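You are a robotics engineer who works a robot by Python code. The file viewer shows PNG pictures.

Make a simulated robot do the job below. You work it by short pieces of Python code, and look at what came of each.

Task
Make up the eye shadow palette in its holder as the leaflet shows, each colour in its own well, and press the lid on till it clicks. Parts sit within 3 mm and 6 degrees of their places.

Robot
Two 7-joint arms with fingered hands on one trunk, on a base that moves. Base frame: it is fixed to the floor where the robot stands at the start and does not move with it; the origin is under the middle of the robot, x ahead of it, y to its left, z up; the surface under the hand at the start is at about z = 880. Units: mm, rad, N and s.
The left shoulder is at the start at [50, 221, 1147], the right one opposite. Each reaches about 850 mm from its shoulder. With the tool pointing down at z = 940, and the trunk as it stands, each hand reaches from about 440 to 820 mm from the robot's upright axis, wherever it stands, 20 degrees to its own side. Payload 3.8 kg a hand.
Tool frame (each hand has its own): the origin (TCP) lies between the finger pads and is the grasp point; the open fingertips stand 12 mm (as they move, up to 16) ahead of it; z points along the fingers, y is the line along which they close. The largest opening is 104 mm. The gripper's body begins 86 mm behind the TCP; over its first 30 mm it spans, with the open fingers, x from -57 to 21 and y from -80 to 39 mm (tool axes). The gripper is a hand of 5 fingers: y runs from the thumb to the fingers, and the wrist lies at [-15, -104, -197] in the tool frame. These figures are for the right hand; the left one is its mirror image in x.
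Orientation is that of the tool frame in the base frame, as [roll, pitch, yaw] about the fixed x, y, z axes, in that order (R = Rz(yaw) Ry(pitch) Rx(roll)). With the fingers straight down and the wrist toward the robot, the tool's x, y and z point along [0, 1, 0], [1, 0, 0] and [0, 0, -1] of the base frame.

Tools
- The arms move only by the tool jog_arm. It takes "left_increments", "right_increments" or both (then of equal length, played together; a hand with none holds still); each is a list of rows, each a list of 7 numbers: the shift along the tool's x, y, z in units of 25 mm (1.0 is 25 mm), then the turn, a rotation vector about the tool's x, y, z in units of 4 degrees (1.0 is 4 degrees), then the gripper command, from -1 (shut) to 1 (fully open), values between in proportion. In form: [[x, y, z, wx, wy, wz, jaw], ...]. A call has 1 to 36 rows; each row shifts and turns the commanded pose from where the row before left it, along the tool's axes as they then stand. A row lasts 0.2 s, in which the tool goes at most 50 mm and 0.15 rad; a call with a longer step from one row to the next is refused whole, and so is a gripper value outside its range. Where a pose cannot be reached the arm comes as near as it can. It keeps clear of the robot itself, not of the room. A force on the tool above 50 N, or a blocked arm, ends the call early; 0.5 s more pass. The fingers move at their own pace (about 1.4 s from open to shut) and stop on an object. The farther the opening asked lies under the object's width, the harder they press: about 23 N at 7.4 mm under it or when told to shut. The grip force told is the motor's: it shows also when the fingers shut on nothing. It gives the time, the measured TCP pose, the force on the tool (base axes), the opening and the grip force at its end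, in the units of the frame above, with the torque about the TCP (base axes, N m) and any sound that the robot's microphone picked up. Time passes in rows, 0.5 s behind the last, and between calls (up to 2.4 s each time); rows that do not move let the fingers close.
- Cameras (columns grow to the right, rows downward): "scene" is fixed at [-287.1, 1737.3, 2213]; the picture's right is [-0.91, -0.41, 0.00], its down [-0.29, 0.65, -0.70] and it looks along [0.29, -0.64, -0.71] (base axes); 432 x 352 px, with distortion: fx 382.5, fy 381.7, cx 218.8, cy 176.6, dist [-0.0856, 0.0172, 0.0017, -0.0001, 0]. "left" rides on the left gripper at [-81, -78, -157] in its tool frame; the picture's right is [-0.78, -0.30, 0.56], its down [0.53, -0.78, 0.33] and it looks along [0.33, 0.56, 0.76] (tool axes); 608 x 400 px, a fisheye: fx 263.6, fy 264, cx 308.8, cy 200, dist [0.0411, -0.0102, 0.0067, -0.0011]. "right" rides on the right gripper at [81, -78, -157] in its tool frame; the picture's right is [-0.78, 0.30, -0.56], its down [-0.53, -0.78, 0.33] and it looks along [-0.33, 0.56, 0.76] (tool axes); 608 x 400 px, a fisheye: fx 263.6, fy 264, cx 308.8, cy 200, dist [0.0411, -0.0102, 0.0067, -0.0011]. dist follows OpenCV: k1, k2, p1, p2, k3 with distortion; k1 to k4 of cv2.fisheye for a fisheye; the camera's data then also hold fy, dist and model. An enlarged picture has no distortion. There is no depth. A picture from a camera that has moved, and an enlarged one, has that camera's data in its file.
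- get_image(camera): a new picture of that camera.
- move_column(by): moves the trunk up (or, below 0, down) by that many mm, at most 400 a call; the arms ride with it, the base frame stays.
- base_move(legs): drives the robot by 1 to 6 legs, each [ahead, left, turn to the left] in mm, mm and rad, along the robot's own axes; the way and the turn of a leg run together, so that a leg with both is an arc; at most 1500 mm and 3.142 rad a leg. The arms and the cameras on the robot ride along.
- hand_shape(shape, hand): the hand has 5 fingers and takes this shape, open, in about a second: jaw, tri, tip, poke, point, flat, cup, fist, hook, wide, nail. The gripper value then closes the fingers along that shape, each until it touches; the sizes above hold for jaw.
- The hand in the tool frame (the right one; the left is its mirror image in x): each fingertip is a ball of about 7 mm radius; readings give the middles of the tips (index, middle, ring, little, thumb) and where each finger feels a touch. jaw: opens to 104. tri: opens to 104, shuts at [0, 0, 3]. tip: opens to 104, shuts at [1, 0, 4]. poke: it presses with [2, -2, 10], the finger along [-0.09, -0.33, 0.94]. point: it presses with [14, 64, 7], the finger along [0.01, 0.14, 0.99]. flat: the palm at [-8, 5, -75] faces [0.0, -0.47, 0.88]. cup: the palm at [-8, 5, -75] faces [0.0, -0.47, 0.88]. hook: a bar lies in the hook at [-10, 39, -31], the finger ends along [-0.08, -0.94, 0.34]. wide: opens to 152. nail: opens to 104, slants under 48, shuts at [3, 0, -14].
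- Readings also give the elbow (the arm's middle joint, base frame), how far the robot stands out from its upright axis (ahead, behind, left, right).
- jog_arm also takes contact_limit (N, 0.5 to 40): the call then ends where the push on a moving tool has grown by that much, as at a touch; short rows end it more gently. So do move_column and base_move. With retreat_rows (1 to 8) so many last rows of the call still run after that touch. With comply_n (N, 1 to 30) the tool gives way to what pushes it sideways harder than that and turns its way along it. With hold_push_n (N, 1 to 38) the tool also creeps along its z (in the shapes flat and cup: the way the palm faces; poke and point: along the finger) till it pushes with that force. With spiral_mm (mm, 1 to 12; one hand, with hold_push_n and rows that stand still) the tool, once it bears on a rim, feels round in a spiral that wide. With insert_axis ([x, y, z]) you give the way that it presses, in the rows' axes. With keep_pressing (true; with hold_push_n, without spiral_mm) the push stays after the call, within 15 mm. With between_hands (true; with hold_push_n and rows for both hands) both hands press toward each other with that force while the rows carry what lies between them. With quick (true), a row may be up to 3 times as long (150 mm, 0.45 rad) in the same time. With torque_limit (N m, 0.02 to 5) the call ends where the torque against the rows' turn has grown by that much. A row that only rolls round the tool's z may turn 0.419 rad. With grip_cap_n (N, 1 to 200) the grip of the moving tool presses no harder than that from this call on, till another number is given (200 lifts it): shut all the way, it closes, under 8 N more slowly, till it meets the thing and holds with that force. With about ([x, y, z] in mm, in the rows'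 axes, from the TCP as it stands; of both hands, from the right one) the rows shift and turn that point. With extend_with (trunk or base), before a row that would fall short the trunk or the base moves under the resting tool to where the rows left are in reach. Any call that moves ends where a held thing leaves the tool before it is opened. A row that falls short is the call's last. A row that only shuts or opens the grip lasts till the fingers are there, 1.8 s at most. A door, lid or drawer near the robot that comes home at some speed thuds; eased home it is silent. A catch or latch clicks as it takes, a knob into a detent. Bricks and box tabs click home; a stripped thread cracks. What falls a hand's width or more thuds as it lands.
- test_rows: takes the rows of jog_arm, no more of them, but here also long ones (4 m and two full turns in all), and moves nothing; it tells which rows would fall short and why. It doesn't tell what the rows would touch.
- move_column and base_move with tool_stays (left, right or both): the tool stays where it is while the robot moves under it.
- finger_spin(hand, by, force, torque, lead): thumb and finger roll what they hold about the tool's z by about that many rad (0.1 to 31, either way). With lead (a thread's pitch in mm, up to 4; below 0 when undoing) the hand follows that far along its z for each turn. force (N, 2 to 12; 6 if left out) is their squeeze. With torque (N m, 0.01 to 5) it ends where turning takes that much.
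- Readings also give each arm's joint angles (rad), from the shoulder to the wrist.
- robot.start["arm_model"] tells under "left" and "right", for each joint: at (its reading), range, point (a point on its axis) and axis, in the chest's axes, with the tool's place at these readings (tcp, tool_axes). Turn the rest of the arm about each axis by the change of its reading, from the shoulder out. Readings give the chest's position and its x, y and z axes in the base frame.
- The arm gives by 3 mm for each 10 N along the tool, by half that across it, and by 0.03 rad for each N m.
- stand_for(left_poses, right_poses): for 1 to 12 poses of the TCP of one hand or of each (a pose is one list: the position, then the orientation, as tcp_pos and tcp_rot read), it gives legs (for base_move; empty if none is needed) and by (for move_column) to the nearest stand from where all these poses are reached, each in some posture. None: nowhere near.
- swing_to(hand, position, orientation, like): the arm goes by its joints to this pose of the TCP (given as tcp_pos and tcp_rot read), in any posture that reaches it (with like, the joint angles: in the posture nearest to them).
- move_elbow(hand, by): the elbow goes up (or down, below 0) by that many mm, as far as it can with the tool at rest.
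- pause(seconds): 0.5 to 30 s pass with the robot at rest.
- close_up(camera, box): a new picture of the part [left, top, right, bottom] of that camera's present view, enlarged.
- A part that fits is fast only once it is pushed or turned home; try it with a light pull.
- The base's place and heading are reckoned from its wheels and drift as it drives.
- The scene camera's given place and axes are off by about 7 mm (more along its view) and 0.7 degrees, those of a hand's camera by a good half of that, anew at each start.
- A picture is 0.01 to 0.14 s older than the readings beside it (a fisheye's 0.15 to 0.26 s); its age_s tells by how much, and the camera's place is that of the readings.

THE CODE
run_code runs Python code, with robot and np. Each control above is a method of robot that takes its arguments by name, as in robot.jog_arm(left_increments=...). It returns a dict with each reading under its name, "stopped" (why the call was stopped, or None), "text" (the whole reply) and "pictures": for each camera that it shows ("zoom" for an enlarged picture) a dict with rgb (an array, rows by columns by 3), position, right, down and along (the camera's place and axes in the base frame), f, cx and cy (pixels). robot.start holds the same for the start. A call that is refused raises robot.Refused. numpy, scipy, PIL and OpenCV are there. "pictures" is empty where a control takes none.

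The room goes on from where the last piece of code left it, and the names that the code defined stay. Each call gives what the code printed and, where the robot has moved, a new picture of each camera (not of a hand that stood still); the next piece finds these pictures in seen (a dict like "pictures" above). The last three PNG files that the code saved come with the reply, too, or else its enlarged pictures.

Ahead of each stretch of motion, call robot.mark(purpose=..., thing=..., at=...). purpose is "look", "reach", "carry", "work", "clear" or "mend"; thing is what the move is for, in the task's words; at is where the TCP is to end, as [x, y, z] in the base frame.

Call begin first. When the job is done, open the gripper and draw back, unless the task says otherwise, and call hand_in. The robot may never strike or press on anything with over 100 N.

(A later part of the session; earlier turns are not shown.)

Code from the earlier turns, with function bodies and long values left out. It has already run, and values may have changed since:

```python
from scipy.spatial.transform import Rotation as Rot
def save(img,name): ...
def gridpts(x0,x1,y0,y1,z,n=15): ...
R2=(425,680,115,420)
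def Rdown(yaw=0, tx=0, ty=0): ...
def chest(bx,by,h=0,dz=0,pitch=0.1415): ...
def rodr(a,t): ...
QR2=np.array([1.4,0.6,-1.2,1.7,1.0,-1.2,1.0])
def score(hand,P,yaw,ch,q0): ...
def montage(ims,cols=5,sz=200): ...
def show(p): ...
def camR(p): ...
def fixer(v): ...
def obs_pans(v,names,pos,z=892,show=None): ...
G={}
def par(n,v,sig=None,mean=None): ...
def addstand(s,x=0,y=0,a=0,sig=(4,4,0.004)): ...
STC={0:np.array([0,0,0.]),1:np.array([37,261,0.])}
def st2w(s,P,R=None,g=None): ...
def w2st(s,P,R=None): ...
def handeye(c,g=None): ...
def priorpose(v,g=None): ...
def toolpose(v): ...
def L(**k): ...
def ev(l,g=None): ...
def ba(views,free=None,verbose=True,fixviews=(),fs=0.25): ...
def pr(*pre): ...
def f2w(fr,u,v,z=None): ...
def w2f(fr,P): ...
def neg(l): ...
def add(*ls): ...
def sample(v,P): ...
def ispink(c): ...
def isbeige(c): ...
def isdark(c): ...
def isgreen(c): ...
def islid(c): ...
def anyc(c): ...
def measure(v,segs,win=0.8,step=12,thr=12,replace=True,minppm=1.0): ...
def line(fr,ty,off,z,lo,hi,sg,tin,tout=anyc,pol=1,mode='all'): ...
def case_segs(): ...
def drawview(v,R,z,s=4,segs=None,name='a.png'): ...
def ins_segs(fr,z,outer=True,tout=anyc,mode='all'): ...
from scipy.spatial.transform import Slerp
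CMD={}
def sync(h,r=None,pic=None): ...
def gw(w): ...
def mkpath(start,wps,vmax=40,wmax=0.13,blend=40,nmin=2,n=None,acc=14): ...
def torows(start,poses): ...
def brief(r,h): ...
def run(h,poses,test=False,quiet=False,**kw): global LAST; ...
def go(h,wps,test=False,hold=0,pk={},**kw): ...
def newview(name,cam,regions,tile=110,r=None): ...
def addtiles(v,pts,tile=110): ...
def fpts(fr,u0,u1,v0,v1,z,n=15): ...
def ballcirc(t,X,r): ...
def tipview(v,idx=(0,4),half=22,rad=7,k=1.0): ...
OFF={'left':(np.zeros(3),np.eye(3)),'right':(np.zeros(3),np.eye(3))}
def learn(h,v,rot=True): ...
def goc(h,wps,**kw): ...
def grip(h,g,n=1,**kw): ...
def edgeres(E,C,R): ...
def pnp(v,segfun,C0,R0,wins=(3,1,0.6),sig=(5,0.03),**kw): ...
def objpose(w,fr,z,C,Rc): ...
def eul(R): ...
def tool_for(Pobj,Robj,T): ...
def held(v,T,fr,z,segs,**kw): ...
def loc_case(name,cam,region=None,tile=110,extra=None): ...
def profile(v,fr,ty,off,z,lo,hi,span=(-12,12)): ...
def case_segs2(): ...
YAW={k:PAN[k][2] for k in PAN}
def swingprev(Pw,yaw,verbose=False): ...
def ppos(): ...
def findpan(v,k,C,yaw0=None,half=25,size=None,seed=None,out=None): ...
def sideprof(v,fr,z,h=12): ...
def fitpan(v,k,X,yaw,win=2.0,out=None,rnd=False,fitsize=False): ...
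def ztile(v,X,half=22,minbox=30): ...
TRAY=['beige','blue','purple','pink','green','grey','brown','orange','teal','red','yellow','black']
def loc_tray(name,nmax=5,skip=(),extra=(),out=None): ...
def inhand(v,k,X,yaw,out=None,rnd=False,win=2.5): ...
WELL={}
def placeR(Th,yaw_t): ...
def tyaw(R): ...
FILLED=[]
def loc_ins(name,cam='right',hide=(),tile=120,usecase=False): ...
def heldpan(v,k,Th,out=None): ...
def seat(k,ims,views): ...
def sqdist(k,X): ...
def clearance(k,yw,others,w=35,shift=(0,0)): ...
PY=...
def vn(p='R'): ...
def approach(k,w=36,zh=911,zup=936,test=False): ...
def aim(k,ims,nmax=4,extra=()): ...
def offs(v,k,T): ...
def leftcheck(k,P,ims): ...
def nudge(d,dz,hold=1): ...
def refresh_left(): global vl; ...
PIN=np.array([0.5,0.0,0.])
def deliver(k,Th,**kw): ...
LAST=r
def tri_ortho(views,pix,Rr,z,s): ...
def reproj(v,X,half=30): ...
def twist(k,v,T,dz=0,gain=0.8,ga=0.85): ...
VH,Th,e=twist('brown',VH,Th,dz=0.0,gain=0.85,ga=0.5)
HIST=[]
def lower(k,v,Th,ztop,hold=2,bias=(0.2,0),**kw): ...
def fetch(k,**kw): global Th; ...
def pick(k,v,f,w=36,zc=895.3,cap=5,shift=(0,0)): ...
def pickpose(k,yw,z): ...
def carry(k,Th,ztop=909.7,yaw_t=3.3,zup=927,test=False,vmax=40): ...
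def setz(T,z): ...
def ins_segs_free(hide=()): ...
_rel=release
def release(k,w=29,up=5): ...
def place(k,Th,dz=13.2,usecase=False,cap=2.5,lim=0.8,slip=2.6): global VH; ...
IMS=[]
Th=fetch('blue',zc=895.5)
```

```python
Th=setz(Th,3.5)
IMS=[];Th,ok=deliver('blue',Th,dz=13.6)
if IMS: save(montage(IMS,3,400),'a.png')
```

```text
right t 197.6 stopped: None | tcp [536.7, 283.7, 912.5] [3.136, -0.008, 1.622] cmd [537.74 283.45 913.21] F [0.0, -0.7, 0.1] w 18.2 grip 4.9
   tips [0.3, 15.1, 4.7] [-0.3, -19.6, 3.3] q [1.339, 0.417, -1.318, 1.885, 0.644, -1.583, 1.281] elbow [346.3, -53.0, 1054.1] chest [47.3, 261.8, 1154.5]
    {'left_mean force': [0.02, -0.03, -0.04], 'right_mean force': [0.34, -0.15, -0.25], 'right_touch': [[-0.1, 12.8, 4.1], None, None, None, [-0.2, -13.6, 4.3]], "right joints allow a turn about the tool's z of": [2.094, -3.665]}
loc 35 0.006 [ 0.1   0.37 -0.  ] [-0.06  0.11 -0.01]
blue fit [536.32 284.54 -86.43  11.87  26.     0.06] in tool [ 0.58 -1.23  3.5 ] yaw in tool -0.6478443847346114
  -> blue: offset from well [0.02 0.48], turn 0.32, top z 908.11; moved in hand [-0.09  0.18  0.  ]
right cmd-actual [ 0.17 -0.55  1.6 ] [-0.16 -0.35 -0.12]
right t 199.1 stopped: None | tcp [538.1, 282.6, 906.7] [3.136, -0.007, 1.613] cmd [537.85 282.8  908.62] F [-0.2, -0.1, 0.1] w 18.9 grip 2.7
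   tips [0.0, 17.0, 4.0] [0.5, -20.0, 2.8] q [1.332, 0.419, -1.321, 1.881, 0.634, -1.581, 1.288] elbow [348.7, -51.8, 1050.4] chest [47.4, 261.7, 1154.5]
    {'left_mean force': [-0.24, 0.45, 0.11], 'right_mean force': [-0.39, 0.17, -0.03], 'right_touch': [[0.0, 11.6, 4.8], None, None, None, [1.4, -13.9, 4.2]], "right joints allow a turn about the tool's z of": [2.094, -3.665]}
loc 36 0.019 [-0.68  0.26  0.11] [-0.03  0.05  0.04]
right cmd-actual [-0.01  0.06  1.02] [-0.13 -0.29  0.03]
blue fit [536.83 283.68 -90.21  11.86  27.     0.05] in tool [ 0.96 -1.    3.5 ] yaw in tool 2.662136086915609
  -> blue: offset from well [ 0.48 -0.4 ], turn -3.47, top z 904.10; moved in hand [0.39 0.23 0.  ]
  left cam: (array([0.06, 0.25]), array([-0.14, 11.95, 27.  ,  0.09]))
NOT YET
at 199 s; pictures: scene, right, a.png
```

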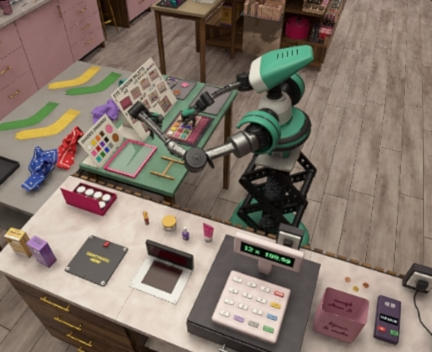

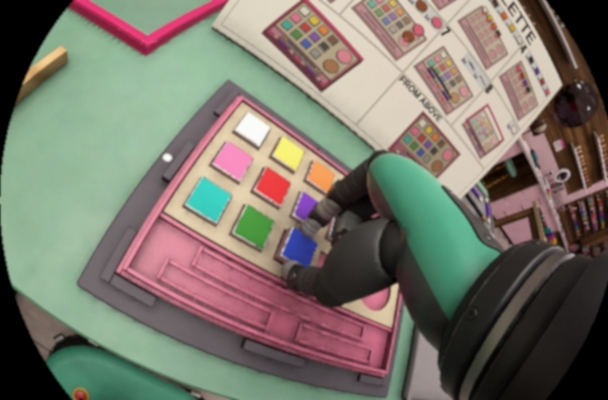

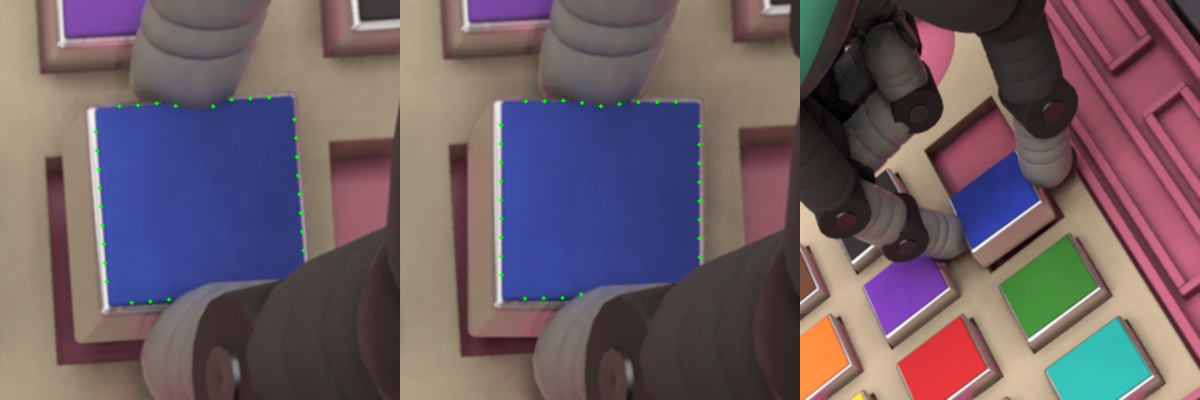

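```python
IMS=[];VH,Th,e=twist('blue',VH,Th,dz=0.0,gain=0.6,ga=0.8);print(e)
if e<0.85: release('blue')
save(montage(IMS,3,400),'a.png')
```

```text
right t 199.8 stopped: None | tcp [537.9, 284.0, 907.3] [3.137, -0.006, 1.655] cmd [537.59 283.08 908.62] F [0.5, 0.6, -0.2] w 18.9 grip 2.3
   tips [0.0, 17.0, 4.0] [0.5, -20.0, 2.8] q [1.332, 0.429, -1.319, 1.887, 0.646, -1.553, 1.248] elbow [347.3, -55.9, 1056.5] chest [47.4, 261.7, 1154.5]
    {'left_mean force': [-0.06, 0.06, 0.36], 'right_mean force': [-0.83, 0.11, 0.07], 'right_touch': [[0.6, 12.1, 3.8], None, None, None, [-0.6, -13.7, 4.4]], "right joints allow a turn about the tool's z of": [2.094, -3.665]}
loc 35 0.011 [-0.39 -0.88  0.34] [-0.03 -0.    0.15]
blue fit [536.78 284.57 -87.7   11.87  27.     0.04] in tool [ 0.91 -1.09  3.5 ] yaw in tool 2.6662272836440195
  -> blue: offset from well [0.48 0.48], turn -0.95, top z 904.21; moved in hand [-0.06 -0.09 -0.  ]
0.6940080681505129
right t 201.7 stopped: None | tcp [537.5, 283.8, 913.0] [3.137, -0.006, 1.655] cmd [537.59 283.08 913.62] F [-0.8, 0.8, 0.2] w 28.1 grip 0.1
   tips [-0.7, 23.7, 5.6] [0.0, -23.7, 3.1] q [1.337, 0.428, -1.312, 1.89, 0.653, -1.562, 1.246] elbow [346.9, -50.9, 1054.9] chest [47.5, 261.7, 1154.5]
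    {"right joints allow a turn about the tool's z of": [2.094, -3.665]}
 seat blue left [-0.4   1.39] turn 0.1 size 11.93 n 36
at 202 s; pictures: scene, right, a.png
```

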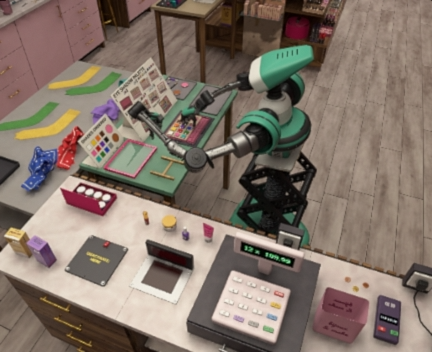

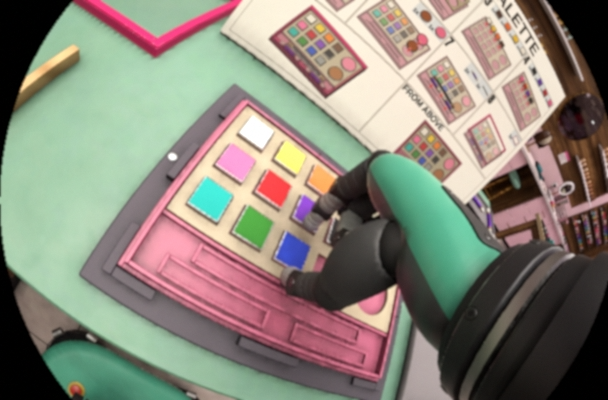

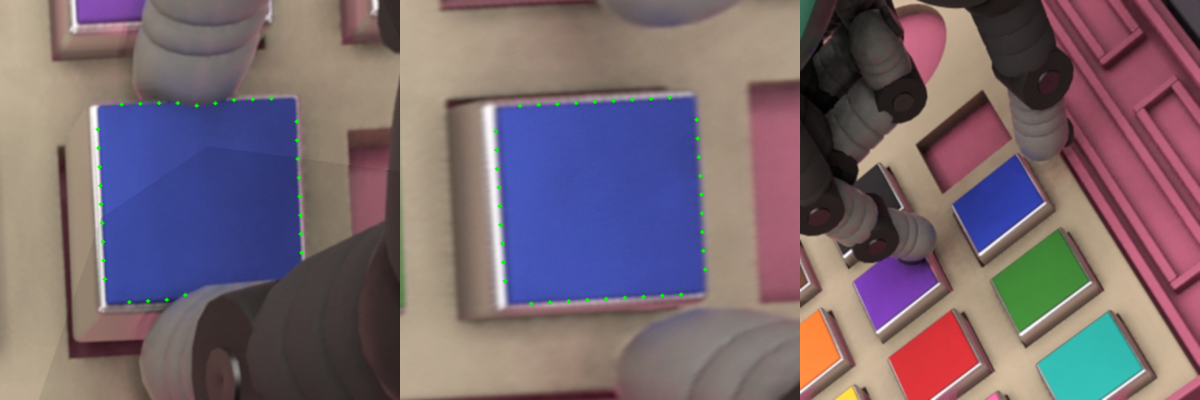

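```python
FILLED.append('blue');MEANOFF=np.array([0.1,-0.5])
IMS=[];Th=fetch('grey',zc=895.7)
if IMS: save(montage(IMS,3,400),'a.png')
```

```text
right t 204.7 stopped: None | tcp [579.2, -9.8, 909.5] [3.135, -0.006, 1.459] cmd [579.8   -9.57 911.  ] F [0.4, 0.4, 0.7] w 34.1 grip 0.1
   tips [0.1, 25.1, 3.6] [0.4, -24.9, 2.1] q [1.197, 1.166, -1.115, 1.974, 0.869, -1.211, 0.951] elbow [213.2, -216.2, 1092.5] chest [47.2, 261.6, 1154.7]
    {'left_mean force': [0.06, 0.1, 0.08], 'right_mean force': [-0.14, -0.05, 0.03], "right joints allow a turn about the tool's z of": [2.269, -3.491]}
loc: no pans
grey seen [579.79  -9.45  -6.27  11.83  30.     0.04] vs map [-0.07 -0.37]
right cmd-actual [0.2  0.06 1.68] [-0.37 -0.18  0.  ]
right t 206.0 stopped: None | tcp [580.2, -9.2, 896.4] [3.135, -0.006, 1.459] cmd [579.93  -9.89 896.12] F [-0.4, 0.2, 3.5] w 36.5 grip 0.1
   tips [0.1, 25.1, 3.6] [0.3, -25.5, 3.4] q [1.175, 1.161, -1.124, 1.962, 0.846, -1.187, 0.96] elbow [210.8, -221.5, 1088.2] chest [46.8, 261.8, 1154.8]
    {'right_touch': [[3.2, 27.1, 12.7], None, None, None, [4.6, -29.5, 12.0]], "right joints allow a turn about the tool's z of": [2.269, -3.491]}
right t 206.9 stopped: None | tcp [579.8, -9.2, 896.6] [3.129, -0.009, 1.46] cmd [579.93  -9.89 896.12] F [0.4, -0.4, 2.8] w 25.9 grip 0.0
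   tips [0.3, 19.6, 4.4] [-0.8, -21.0, 3.1] q [1.173, 1.161, -1.124, 1.963, 0.841, -1.183, 0.963] elbow [213.5, -216.6, 1086.8] chest [47.1, 261.8, 1154.7]
    {'left_mean force': [-0.22, 0.06, 0.01], 'right_mean force': [0.22, 0.35, 3.04], 'right_touch': [[2.6, 20.6, 12.4], None, None, None, [-0.4, -12.9, 2.9]], "right joints allow a turn about the tool's z of": [2.269, -3.491]}
loc: no pans
grey fit [580.96  -8.38  -6.24  11.96  31.     0.04] in tool [ 0.1  -0.18  3.5 ] yaw in tool -0.10595636468559633
at 207 s; pictures: scene, right, a.png
```

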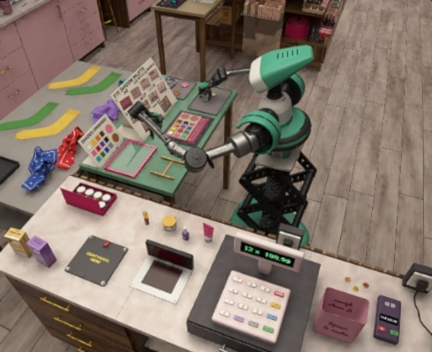

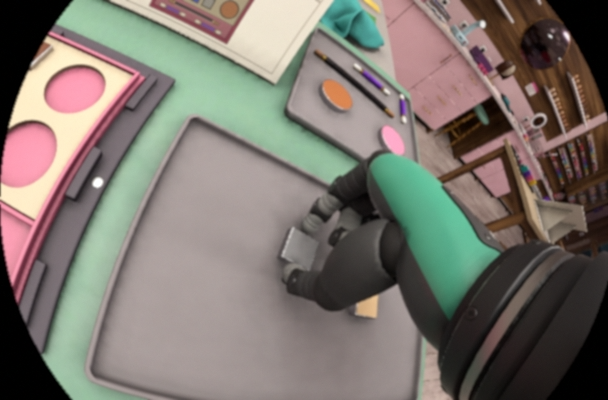

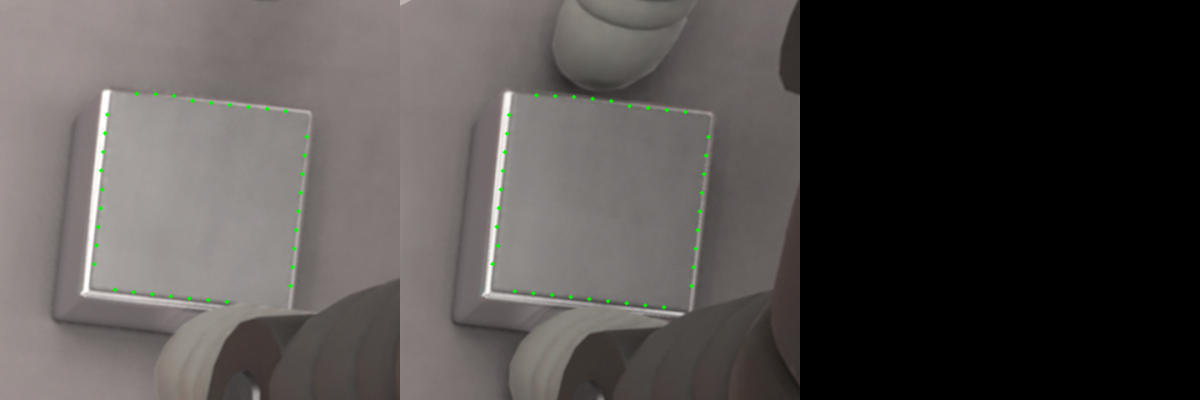

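```python
r=grip('right',-1,n=3,grip_cap_n=5)
v2=newview(vn(),'right',[]);IMS=[]
Th=setz(inhand(v2,'grey',np.r_[ppos()['grey'],G['zpan']],YAW['grey'],IMS),3.4)
assert r['right_grip_force']>3.5
Th,ok=deliver('grey',Th,dz=13.7)
if IMS: save(montage(IMS,3,400),'a.png')
```

```text
right t 208.0 stopped: None | tcp [579.5, -8.3, 895.3] [3.13, -0.009, 1.46] cmd [579.93  -9.89 896.12] F [0.2, -0.5, 4.7] w 24.0 grip 4.9
   tips [0.4, 16.7, 4.5] [0.4, -20.1, 2.7] q [1.173, 1.162, -1.124, 1.965, 0.841, -1.183, 0.963] elbow [213.5, -216.6, 1086.8] chest [46.8, 261.8, 1154.7]
    {'left_mean force': [-0.06, -0.07, 0.33], 'right_mean force': [0.15, 0.26, 3.58], 'right_touch': [[2.0, 13.9, 6.8], None, None, None, [0.3, -17.0, 5.2]], "right joints allow a turn about the tool's z of": [2.269, -3.491]}
grey fit [579.28  -8.18  -6.2   11.92  27.     0.06] in tool [ 0.58 -0.79  2.76] yaw in tool -0.14592006560900472
right t 211.3 stopped: None | tcp [539.7, 246.4, 911.1] [3.131, -0.01, 1.62] cmd [538.89 246.85 913.1 ] F [-0.5, 0.8, 0.3] w 23.3 grip 4.4
   tips [0.4, 16.7, 4.5] [1.1, -20.7, 3.8] q [1.319, 0.538, -1.29, 1.962, 0.66, -1.552, 1.248] elbow [336.1, -83.8, 1057.9] chest [47.5, 261.5, 1154.0]
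    {'left_mean force': [-0.27, 0.27, -0.29], 'right_mean force': [0.21, 0.12, -0.15], 'right_touch': [[1.2, 12.2, 3.9], None, None, None, [0.7, -13.4, 3.0]], "right joints allow a turn about the tool's z of": [1.92, -3.84]}
loc 34 0.016 [ 0.18 -0.41  0.1 ] [0.   0.02 0.  ]
grey fit [539.51 247.45   2.77  11.93  29.     0.04] in tool [ 0.5  -0.35  3.4 ] yaw in tool 0.05191096290752739
  -> grey: offset from well [1.1  0.27], turn -0.49, top z 907.78; moved in hand [0.23 0.13 0.  ]
right cmd-actual [-0.97 -0.09  1.92] [-0.06 -0.08  0.29]
right t 212.4 stopped: None | tcp [537.7, 246.7, 908.1] [3.132, -0.01, 1.63] cmd [538.6  246.24 908.91] F [0.1, 0.2, -0.6] w 25.4 grip 2.6
   tips [-0.7, 18.1, 4.2] [1.2, -19.9, 2.5] q [1.312, 0.545, -1.293, 1.965, 0.654, -1.541, 1.243] elbow [332.2, -85.8, 1052.0] chest [47.6, 261.4, 1154.0]
    {'left_mean force': [-0.18, 0.01, -0.03], 'right_mean force': [0.11, -0.28, -0.25], 'right_touch': [[-0.1, 12.4, 4.2], None, None, None, [1.0, -14.6, 2.4]], "right joints allow a turn about the tool's z of": [1.92, -3.84]}
loc 34 0.009 [ 0.06 -0.1   0.28] [ 0.03  0.   -0.03]
right cmd-actual [ 0.01 -0.41  1.31] [-0.09 -0.12  0.24]
grey fit [538.53 247.01   1.92  11.94  30.     0.04] in tool [ 0.33 -0.06  3.4 ] yaw in tool 1.435430184345762
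  -> grey: offset from well [ 0.1  -0.11], turn -1.33, top z 904.20; moved in hand [-0.17  0.29  0.  ]
  left cam: (array([-0.46, -0.59]), array([ 2.27, 12.07, 29.  ,  0.09]))
OK
right t 213.5 stopped: None | tcp [539.2, 245.7, 912.7] [3.13, -0.01, 1.63] cmd [538.6  246.24 913.91] F [0.9, 0.4, -0.3] w 28.4 grip 0.1
   tips [-0.1, 21.2, 4.0] [1.6, -20.6, 2.3] q [1.318, 0.543, -1.286, 1.967, 0.663, -1.548, 1.239] elbow [335.0, -86.7, 1055.3] chest [47.6, 261.4, 1154.0]
    {"right joints allow a turn about the tool's z of": [1.92, -3.84]}
 seat grey left [-0.18  0.93] turn -0.1 size 11.95 n 29
at 214 s; pictures: scene, right, a.png
```

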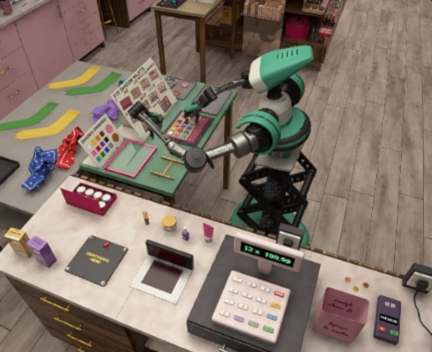

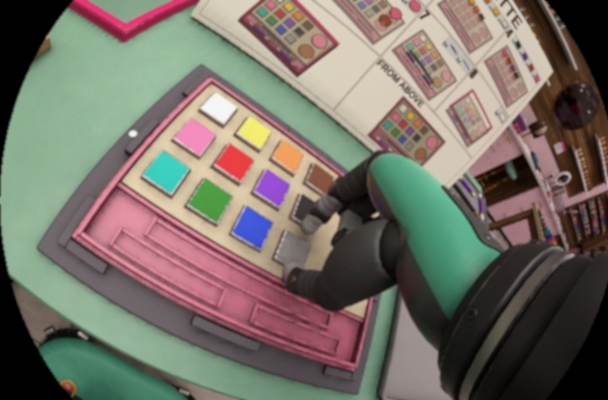

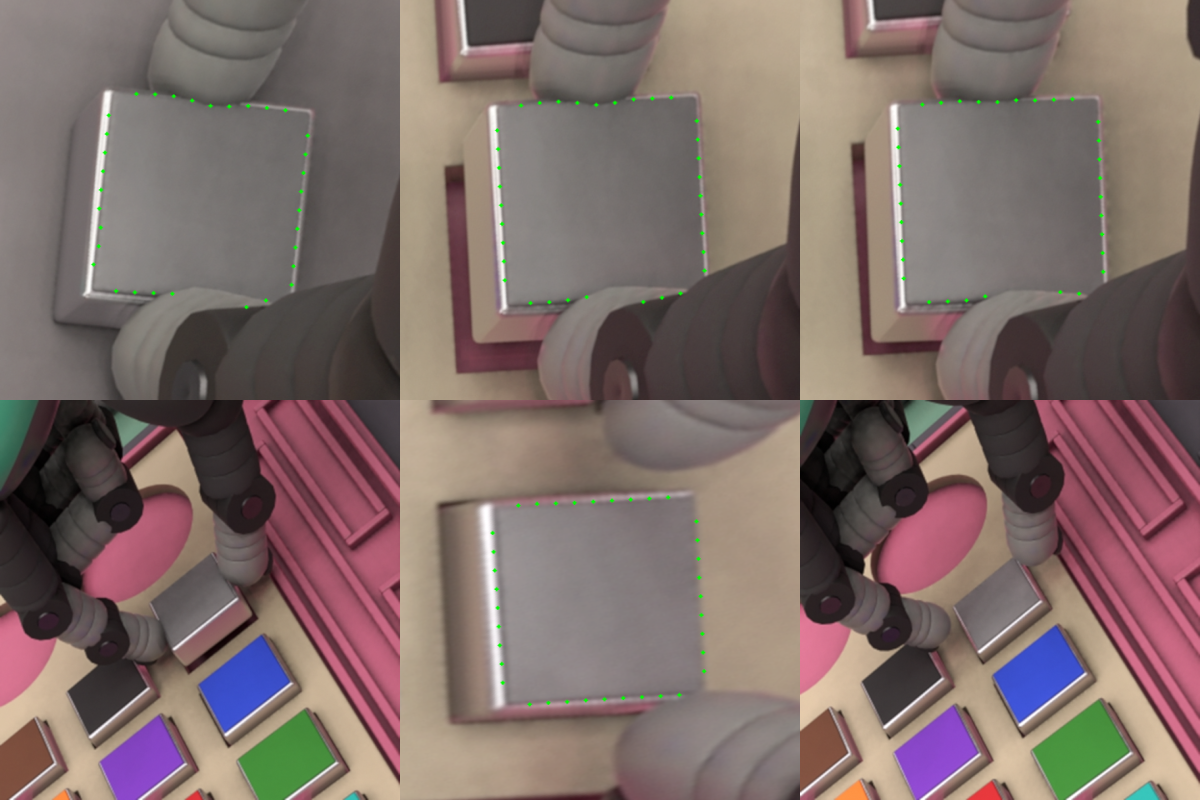

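```python
FILLED.append('grey')
tasks=[('rpink',(771,-107,897),[20]),('rbrown',(775,-10,897),[20]),('brush',(832,-38,897),[-4]),('app1',(872,-66,897),[0]),('app2',(868,-135,897),[90,-90]),
('wfar',(607,196,907),[48]),('wnear',(549,192,907),[48]),('sR',(485,213,905),[3.3]),('sL',(479,319,905),[3.3]),('sB',(500,267,905),[3.3])]
res=[]
for hd in (0,15,25,35):
    for bx in (130,160,190):
        for by in (60,110,160,210):
            c=chest(bx,by,np.radians(hd))
            sc_=[max(score('right',P,y,c,QR2) for y in ys) for nm,P,ys in tasks]
            res.append((min(sc_),hd,bx,by,np.array(sc_)))
res.sort(key=lambda a:-a[0])
print([t[0] for t in tasks])
for a in res[:14]: print(a)
```

```text
['rpink', 'rbrown', 'brush', 'app1', 'app2', 'wfar', 'wnear', 'sR', 'sL', 'sB']
(np.float64(0.25112802177817084), 25, 130, 60, array([0.64, 0.67, 0.77, 0.89, 0.28, 0.43, 0.25, 0.31, 0.42, 0.48]))
(np.float64(0.2166970822366663), 15, 160, 60, array([0.65, 0.7 , 0.73, 0.85, 0.28, 0.49, 0.32, 0.39, 0.22, 0.38]))
(np.float64(0.18739885557593405), 15, 160, 110, array([0.67, 0.67, 0.79, 0.9 , 0.3 , 0.37, 0.19, 0.22, 0.34, 0.43]))
(np.float64(0.17604637564667192), 25, 160, 60, array([0.51, 0.54, 0.74, 0.86, 0.5 , 0.34, 0.18, 0.28, 0.36, 0.49]))
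(np.float64(0.16439266442792352), 15, 190, 60, array([0.52, 0.57, 0.69, 0.81, 0.5 , 0.4 , 0.24, 0.36, 0.16, 0.33]))
(np.float64(0.15844061996659775), 0, 190, 160, array([0.81, 0.78, 0.82, 0.93, 0.33, 0.39, 0.2 , 0.16, 0.23, 0.36]))
(np.float64(0.1562957028265261), 15, 130, 110, array([0.8 , 0.8 , 0.82, 0.93, 0.16, 0.47, 0.27, 0.26, 0.39, 0.48]))
(np.float64(0.1293783448155308), 25, 130, 110, array([0.67, 0.65, 0.84, 0.95, 0.29, 0.31, 0.13, 0.14, 0.49, 0.35]))
(np.float64(0.10877896568290257), 25, 190, 60, array([0.39, 0.42, 0.61, 0.77, 0.58, 0.26, 0.11, 0.25, 0.3 , 0.45]))
(np.float64(0.10780721208922728), 15, 190, 110, array([0.54, 0.54, 0.74, 0.87, 0.45, 0.28, 0.11, 0.18, 0.28, 0.39]))
(np.float64(0.10732470073349143), 35, 130, 60, array([0.53, 0.53, 0.73, 0.91, 0.48, 0.27, 0.11, 0.18, 0.49, 0.4 ]))
(np.float64(0.10461175627294761), 15, 130, 160, array([0.85, 0.8 , 0.87, 0.97, 0.29, 0.37, 0.17, 0.1 , 0.45, 0.3 ]))
(np.float64(0.09701632587739267), 0, 190, 110, array([0.77, 0.79, 0.77, 0.89, 0.25, 0.5 , 0.31, 0.32, 0.1 , 0.27]))
(np.float64(0.05194722381388228), 15, 160, 160, array([0.71, 0.66, 0.85, 0.95, 0.31, 0.27, 0.08, 0.05, 0.41, 0.25]))
at 214 s; pictures: none, as the robot has not moved
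```

```python
P0,R0_,g0=CMD['right']
r=run('right',mkpath(CMD['right'],[(P0+[0,0,22],R0_,g0),(P0+[15,-35,62],Rdown(3),gw(56))],vmax=24,acc=9,blend=12))
pre={h:[CMD[h][0].copy(),CMD[h][1].copy()] for h in CMD};b0=np.array(LAST['robot x, y, heading'])
robot.mark(purpose='reach',thing='pink round pan',at=[771,-107,896])
r=robot.base_move(legs=[[68,-207.5,0.349]]);LAST=r
b1=np.array(r['robot x, y, heading']);print(b0,b1,r['stopped'])
for h in CMD:
    sync(h,r);brief(r,h)
```

```text
right t 215.2 stopped: None | tcp [553.8, 209.9, 974.5] [-3.14, -0.005, 1.621] cmd [553.6  211.24 975.91] F [0.9, -0.4, 0.1] w 54.8 grip 0.1
   tips [0.5, 34.8, 4.6] [-0.2, -36.0, 3.1] q [1.395, 0.607, -1.162, 1.967, 0.81, -1.613, 1.126] elbow [331.7, -105.3, 1080.8] chest [47.6, 261.3, 1153.9]
    {"right joints allow a turn about the tool's z of": [2.269, -3.665]}
[ 37.5 261.6   0. ] [140.3   73.8    0.35] None
left t 217.0 stopped: None | tcp [529.4, 532.4, 1060.5] [3.139, -0.002, 0.406] cmd [ 529.4  532.4 1060.5] F [0.2, 0.3, -0.1] w 57.5 grip 0.0
   tips [0.0, 35.4, 3.8] [0.2, -35.6, 3.0] q [1.422, 0.934, -0.777, 1.321, 1.866, -1.792, -1.056] elbow [210.1, 565.1, 1110.9] chest [150.3, 75.4, 1153.8]
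right t 217.0 stopped: None | tcp [643.6, 202.0, 975.2] [-3.139, -0.004, 1.973] cmd [643.6 202.  975.2] F [0.0, -0.1, 0.1] w 55.2 grip 0.1
   tips [0.5, 34.8, 4.6] [-0.2, -36.0, 3.1] q [1.395, 0.607, -1.162, 1.967, 0.81, -1.613, 1.127] elbow [547.0, -170.0, 1081.4] chest [150.3, 75.4, 1153.8]
at 217 s; pictures: scene, right, left
```

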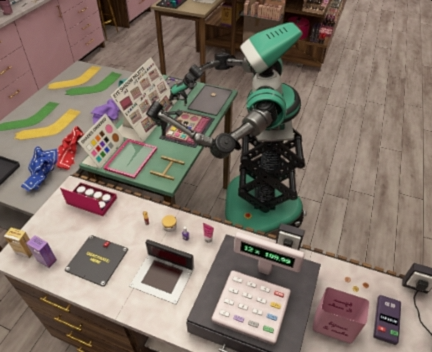

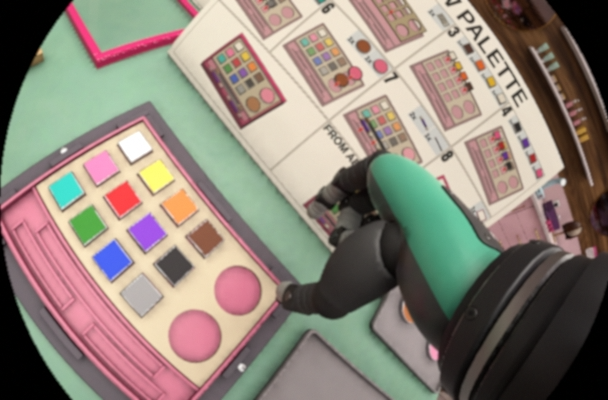

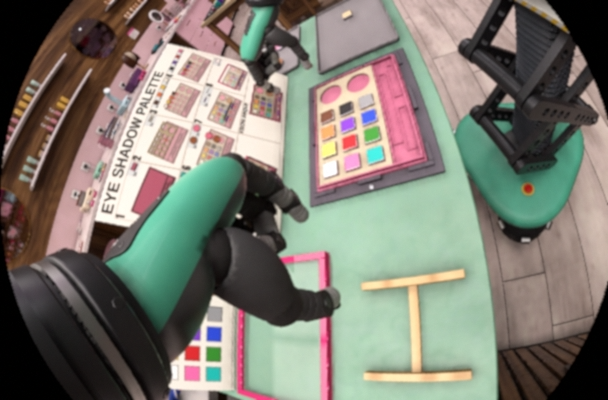

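```python
STAND=2;STC[2]=np.array([140,74,0.]);addstand(2,sig=(6,6,0.01))
for s in ('_x','_y','_a'): G['hold'+s]=G['case'+s]
_cs=case_segs
def case_segs(): return [(('hold',)+s[1:] if 'zp' in s[5] else s) for s in _cs()]
def hold_segs(): return [s for s in case_segs() if s[0]=='hold']
vr=newview('Rs2','right',[fpts('case',-112,112,-142,142,892,25)],tile=100)
vl=newview('Ls2','left',[fpts('case',-112,112,-142,142,892,25)],tile=70)
def coarse(v):
    S=hold_segs()+[s for s in ins_segs_free() if s[1]==2]
    w=pnp(v,S,v['C'],v['Rc'],wins=(6,2.5,1.2),sig=(4,0.004))
    print(w.get('n'),w.get('med'),w['C']-v['C'],np.degrees(Rot.from_matrix(w['Rc']@v['Rc'].T).as_rotvec()));v['C'],v['Rc']=w['C'],w['Rc']
for v in (vr,vl):
    coarse(v);measure(v,case_segs2()+ins_segs_free(),win=1.0,thr=8)
fr=lambda n:n.startswith(('st2','case_','ins1_'))
ba(['Rs2','Ls2'],free=fr,verbose=False)
for v in (vr,vl): measure(v,case_segs2()+ins_segs_free(),win=0.7,thr=8)
ba(['Rs2','Ls2'],free=fr);pr('st2','case_','ins1_','hold_');print(w2f('case',[G['ins1_x'],G['ins1_y']]))
def seats(keys,views):
    for k in keys:
        rnd=k in('rbrown','rpink');X=f2w('ins1',*WELL[k],899.3);o=[]
        for vv in views:
            f=fitpan(vv,k,X,np.degrees(G['ins1_a']),rnd=rnd)
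            o.append('none' if f is None else '%s turn %.1f size %.2f n%d'%(w2f('ins1',f[:2])-WELL[k],f[2]-np.degrees(G['ins1_a']),f[3],f[4]))
        print(k,' | '.join(o))
seats(FILLED,[vr,vl])
drawview(vr,R2,899.3,4,None,'a.png');
```

```text
81 0.03318701381628841 [ 0.03 -2.17 -0.7 ] [ 0.14  0.01 -0.12]
61 0.039916983687643 [ 1.36 -3.2   0.9 ] [ 0.24  0.07 -0.1 ]
Rs2 prior [-0.53  1.45 -1.32  2.04  0.9   0.12] pts 0  edges 279 0.055 sdC [0.14 0.15 0.04]
Ls2 prior [ 0.53 -1.47 -0.11  4.43  0.28 -0.12] pts 0  edges 267 0.071 sdC [0.19 0.14 0.17]
case_x=554.21(0.04)  case_y=270.52(0.05)  case_a=3.28d(0.02)  ins1_x=575.16(0.04)  ins1_y=271.28(0.05)  ins1_a=3.26d(0.03)  st2_x=0.06(0.40)  st2_y=-1.58(0.43)  st2_a=-0.13d(0.03)  hold_x=553.70(0.00)  hold_y=270.14(0.00)  hold_a=3.29d(0.00)
[20.96 -0.44]
white [0.42 0.21] turn 0.0 size 11.85 n36 | [0.08 0.77] turn -0.0 size 11.83 n36
yellow [ 0.33 -0.42] turn 0.0 size 12.01 n36 | [0.02 0.42] turn 0.3 size 12.00 n31
orange [ 0.25 -0.1 ] turn -0.0 size 11.86 n35 | [0.   0.65] turn 0.2 size 12.11 n35
brown [ 0.29 -0.31] turn 0.1 size 11.84 n36 | [0.23 0.37] turn 0.0 size 12.14 n32
pink [-0.2  -0.54] turn 0.0 size 11.88 n32 | [-0.21  0.23] turn 0.4 size 11.81 n33
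red [ 0.42 -0.7 ] turn 0.2 size 11.82 n36 | [ 0.05 -0.02] turn 0.0 size 11.91 n28
purple [ 0.51 -0.02] turn 0.2 size 11.70 n34 | [0.42 0.34] turn 0.1 size 11.80 n35
black [ 0.11 -0.2 ] turn 1.2 size 11.82 n36 | [-0.22  0.6 ] turn 1.1 size 11.98 n36
teal [-0.01 -0.18] turn -0.2 size 11.85 n36 | [-0.34  0.72] turn 0.3 size 11.84 n34
green [ 0.1 -0.5] turn -0.4 size 11.81 n36 | [-0.45  0.36] turn -0.8 size 12.12 n27
blue [-0.35  0.32] turn -0.1 size 11.82 n36 | [-0.65  0.9 ] turn -0.2 size 11.82 n32
grey [-0.    0.13] turn 0.2 size 11.86 n36 | [-0.02  0.76] turn 0.2 size 11.79 n27
at 217 s; pictures: a.png
```

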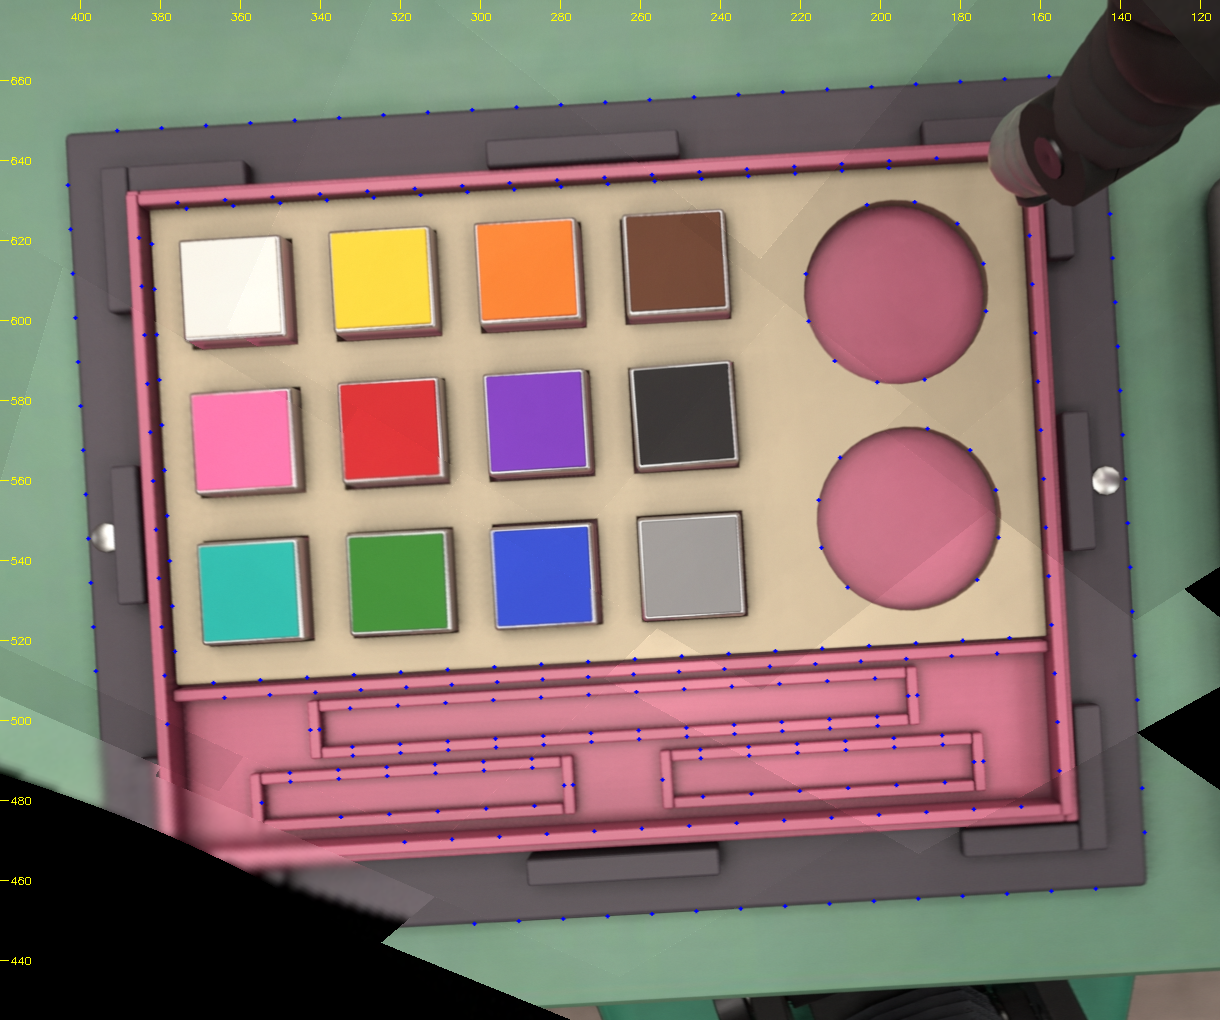

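```python
PY['rpink']=30;PY['rbrown']=12;TRAY[:]=['rbrown','rpink']
OFF['right']=(np.zeros(3),np.eye(3))
def approach2(k,w=57,zh=911,test=False,first=False):
    P0,R0_=st2w(STAND,*CMD['right'][:2]);Pw,Rw=pickpose(k,PY[k],zh)
    if not test: robot.mark(purpose='reach',thing={'rpink':'pink round pan','rbrown':'brown round pan'}[k],at=[round(Pw[0]),round(Pw[1]),896])
    wp=[] if first else [(np.r_[P0[:2],936],R0_,gw(w))]
    wp+=[(np.array([675,30,945.]),Rdown((PY[k]+tyaw(R0_))/2),gw(w)),(np.r_[Pw[:2],938],Rw,gw(w)),(Pw,Rw,gw(w))]
    return go('right',wp,pk=dict(vmax=42,acc=10,blend=45,wmax=0.14),hold=2,test=test)
approach2('rpink',test=True,first=True)
r=approach2('rpink',first=True)
IMS=[];v,f=aim('rpink',IMS);VT2=v
addtiles(v,gridpts(700,925,-170,50,890,25),tile=100)
save(IMS[0],'a.png');drawview(v,(690,930,-180,60),891,4.5,None,'b.png');
```

```text
15 every row is in reach
right fingertips at the last pose, as now bent (base frame): [[804.0, -88.0, 907.0], [775.0, -115.0, 957.0], [780.0, -131.0, 965.0], [785.0, -142.0, 972.0], [742.0, -124.0, 907.0]]
right t 220.6 stopped: None | tcp [773.2, -106.8, 911.5] [3.133, -0.002, 2.098] cmd [ 772.88 -104.26  911.  ] F [0.1, 0.6, -0.1] w 55.1 grip 0.1
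   tips [0.5, 34.8, 4.6] [-0.2, -36.0, 3.1] q [1.094, 1.421, -1.012, 1.815, 1.323, -0.901, 0.248] elbow [423.7, -365.4, 1119.7] chest [151.5, 73.3, 1152.4]
    {'left_mean force': [-0.28, -0.02, -0.06], 'right_mean force': [0.04, -0.12, 0.1], "right joints allow a turn about the tool's z of": [2.967, -2.793]}
loc ['rbrown'] shift [-2.18  2.21 -0.57] res 0.23 tool [ 770.93 -106.5   909.85]
rpink seen [ 772.44 -107.19    0.     22.     30.      0.1 ] vs map [ 0.14 -0.36]
at 221 s; pictures: scene, right, a.png, b.png
```

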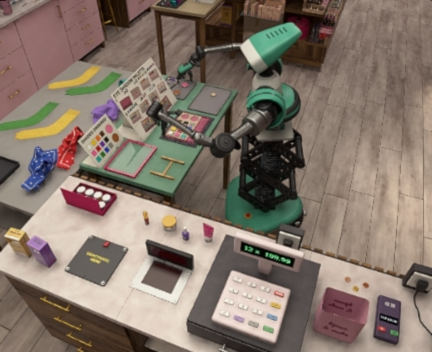

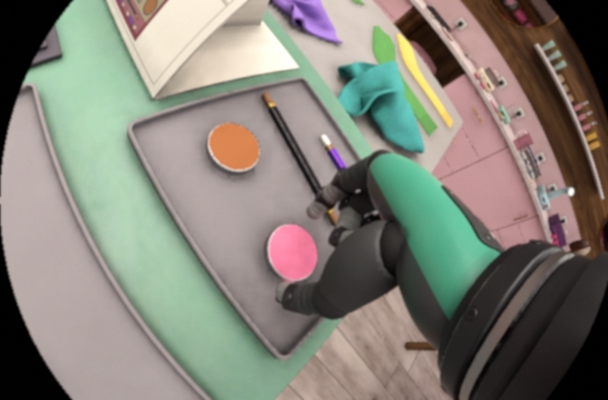

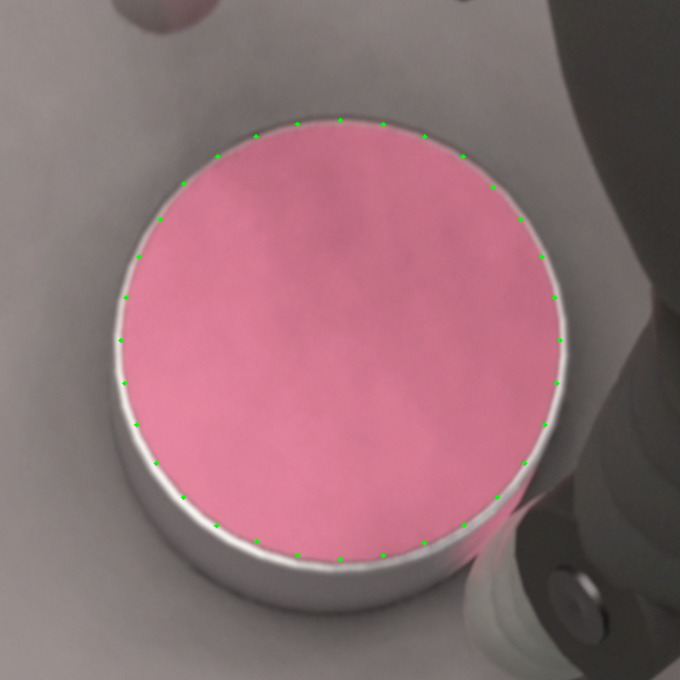

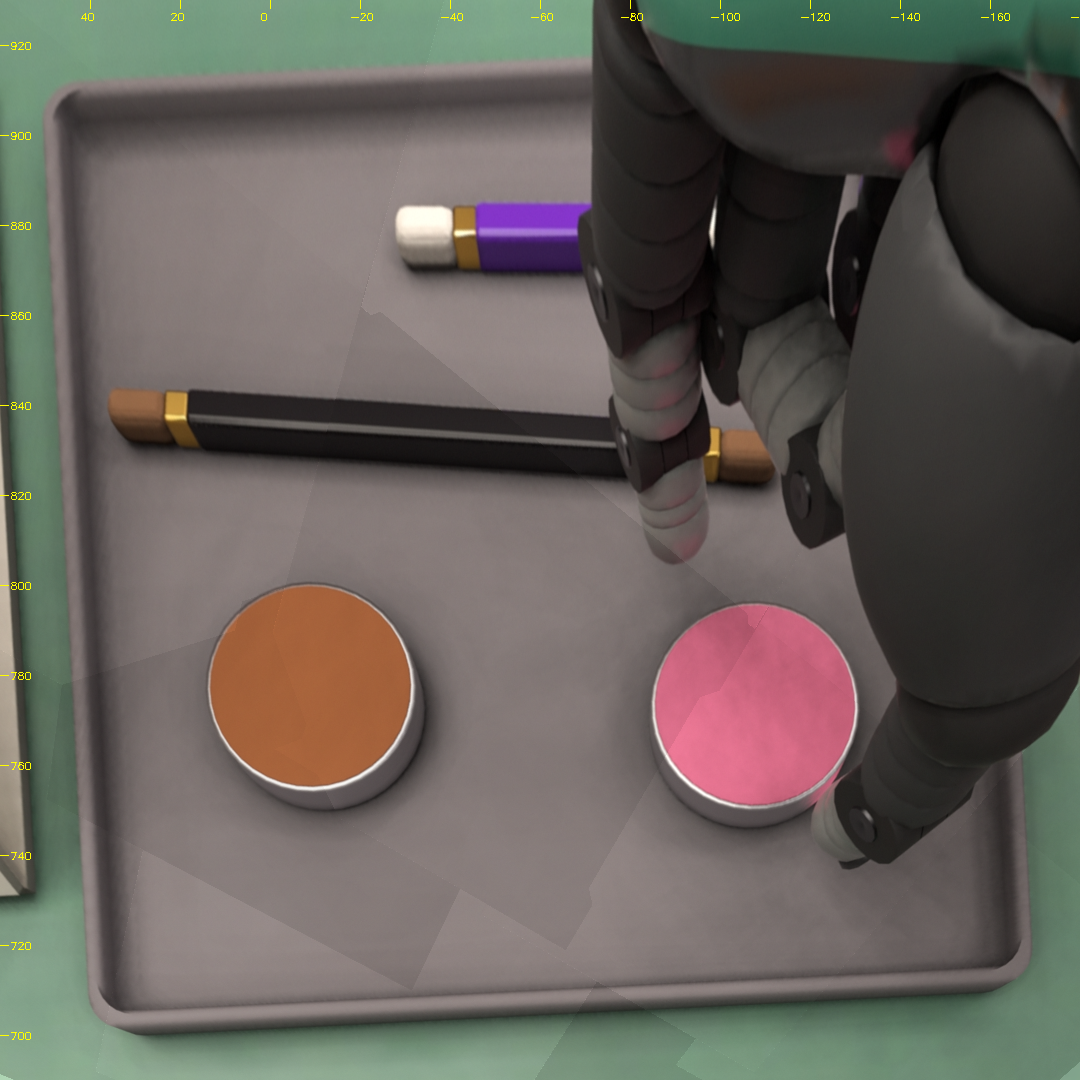

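```python
def pick(k,v,f,w=36,zc=895.3,cap=5,shift=(0,0)):
    rnd=k in('rbrown','rpink')
    learn('right',v,rot=True);Pt,Rt=toolpose(v);o=OFF['right'][0]
    Pn=np.r_[f[:2],zc-o[2]*0.6]-Rt@(PIN+[shift[0],shift[1],0])*[1,1,0]
    ps=[]
    for fxy,fz in [(0.6,0.22),(1,0.6),(1,0.88),(1,1)]:
        p=np.r_[Pt[:2]+(Pn[:2]-Pt[:2])*fxy,Pt[2]+(Pn[2]-Pt[2])*fz]
        ps.append([*w2st(STAND,p+o,OFF['right'][1]@Rt),gw(w)])
    r=run('right',ps)
    if r['stopped'] or abs(r['right_ft_force'][2])>7: print('CHECK');return None
    r=grip('right',-1,n=5,grip_cap_n=cap)
    v2=loc_tray(vn(),4,skip=(k,),extra=())
    ims2=[];T=inhand(v2,k,np.r_[f[:2],G['zpan']],f[2],ims2,rnd)
    if ims2: IMS.append(ims2[0])
    return T
IMS=[];Th=pick('rpink',v,f,w=57,zc=895.5,cap=6,shift=(-0.2,0))
if IMS: save(IMS[0],'a.png')
```

```text
right cmd-actual [ 1.61 -0.75  1.15] [-0.07 -0.19 -0.11]
right t 221.7 stopped: None | tcp [774.5, -106.0, 895.6] [3.133, -0.002, 2.098] cmd [ 774.54 -105.2   895.96] F [1.3, -0.5, 1.4] w 55.1 grip 0.1
   tips [0.5, 34.8, 4.6] [-0.2, -36.0, 3.1] q [1.072, 1.414, -1.025, 1.799, 1.311, -0.867, 0.244] elbow [424.4, -363.4, 1120.4] chest [151.5, 73.3, 1152.4]
    {'right_touch': [None, None, None, None, [2.5, -39.9, 11.7]], "right joints allow a turn about the tool's z of": [2.967, -2.793]}
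right t 223.7 stopped: None | tcp [774.3, -105.9, 895.6] [3.133, -0.002, 2.098] cmd [ 774.54 -105.2   895.96] F [0.4, 0.1, 1.2] w 39.5 grip 5.6
   tips [-0.1, 26.3, 3.7] [0.3, -29.2, 3.6] q [1.072, 1.414, -1.025, 1.799, 1.311, -0.869, 0.244] elbow [423.9, -365.8, 1116.0] chest [151.3, 73.4, 1152.4]
    {'left_mean force': [0.13, 0.0, -0.11], 'right_mean force': [-0.13, -0.22, 1.51], 'right_touch': [[-0.1, 21.0, 4.4], None, None, None, [0.7, -25.3, 4.8]], "right joints allow a turn about the tool's z of": [2.967, -2.793]}
loc ['rbrown'] shift [-1.15  2.11  0.08] res 0.23 tool [ 773.01 -106.36  895.45]
rpink fit [ 771.91 -106.52    0.     21.78   27.      0.1 ] in tool [ 0.41 -1.05  2.51] yaw in tool 30.105237173307103
at 224 s; pictures: scene, right, a.png
```

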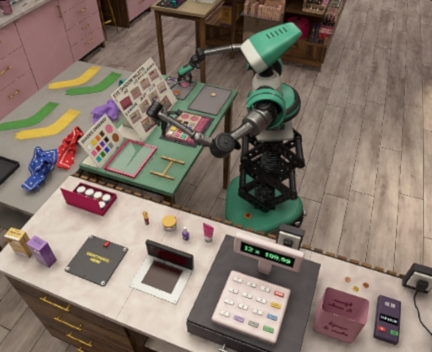

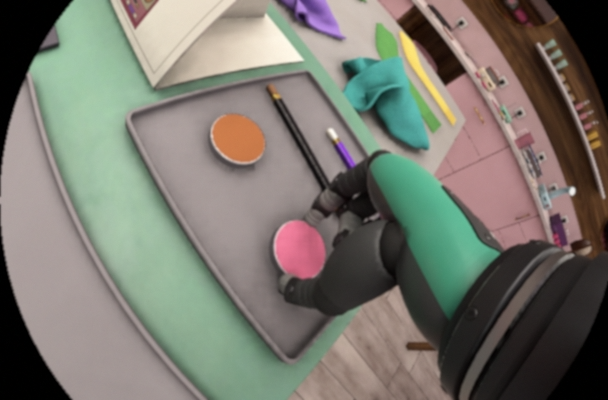

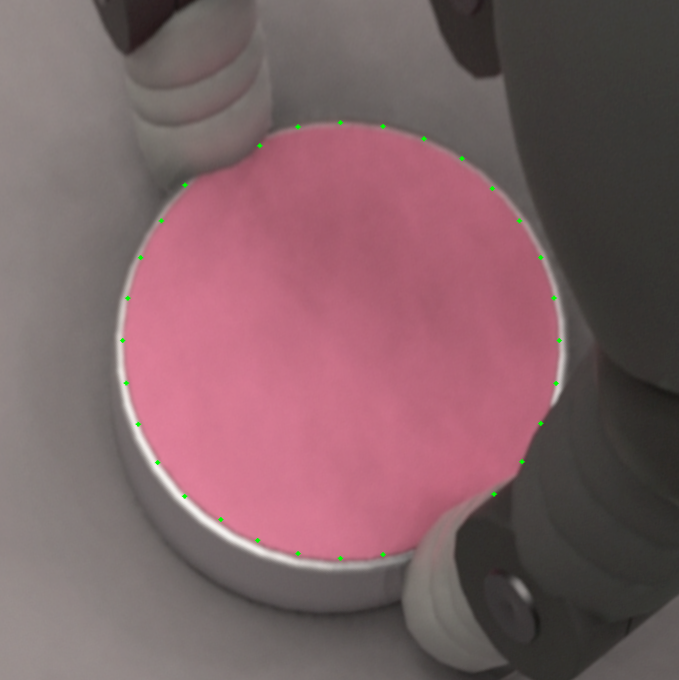

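```python
NAME={'rpink':'pink round pan','rbrown':'brown round pan'}
def carry2(k,Th,yaw_t=48.3,test=False):
    R1=Th[1].T;Rt=rodr([0,0,1],np.radians(yaw_t-tyaw(R1)))@R1
    Ph=f2w('ins1',*WELL[k],909.7)-Rt@Th[0]
    P0,R0_=st2w(STAND,*CMD['right'][:2])
    if not test: robot.mark(purpose='carry',thing=NAME[k],at=[round(Ph[0]),round(Ph[1]),907])
    Rm=Slerp([0,1],Rot.from_matrix([R0_,Rt]))(0.5).as_matrix()
    return go('right',[(np.r_[P0[:2],927],R0_,-1),(np.array([668,35,929.]),Rm,-1),(np.r_[Ph[:2],928],Rt,-1),(Ph,Rt,-1)],pk=dict(vmax=36,acc=7,blend=16,wmax=0.13),hold=2,test=test)
Th=setz(Th,3.3);TRAY.remove('rpink')
carry2('rpink',Th,test=True)
r=carry2('rpink',Th)
IMS=[]
if not r['stopped']:
    v=loc_ins(vn(),hide=['rpink'],usecase=True);T=heldpan(v,'rpink',Th,IMS);learn('right',v)
    save(montage(IMS,1,600),'a.png');drawview(v,R2,893.8,4,None,'b.png')
```

```text
19 every row is in reach
right fingertips at the last pose, as now bent (base frame): [[626.0, 216.0, 909.0], [614.0, 188.0, 970.0], [623.0, 174.0, 977.0], [631.0, 167.0, 982.0], [589.0, 174.0, 910.0]]
right t 227.7 stopped: None | tcp [608.4, 197.2, 913.2] [3.134, -0.009, 2.417] cmd [608.66 198.15 913.01] F [0.1, 0.3, -0.1] w 39.6 grip 5.8
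   tips [-0.1, 26.3, 3.7] [0.3, -29.2, 3.6] q [1.229, 0.754, -1.182, 2.073, 0.852, -1.274, 0.752] elbow [522.0, -219.3, 1051.6] chest [150.7, 74.0, 1155.1]
    {'left_mean force': [0.01, -0.05, -0.13], 'right_mean force': [0.02, 0.2, -0.27], 'right_touch': [[0.3, 21.0, 4.4], None, None, None, [0.4, -24.4, 3.5]], "right joints allow a turn about the tool's z of": [2.269, -3.491]}
loc 110 0.021 [-1.79 -0.05 -0.46] [ 0.15 -0.24 -0.05]
rpink fit [607.34 194.37   0.    21.81  26.     0.1 ] in tool [ 0.08 -0.77  3.3 ] yaw in tool -41.690976990153445
  -> rpink: offset from well [-1.25 -0.62], turn -3.26, top z 909.71; moved in hand [ 0.06 -0.11 -0.  ]
right cmd-actual [ 1.09  0.66 -0.01] [-0.35 -0.07 -0.01]
at 228 s; pictures: scene, right, a.png, b.png
```

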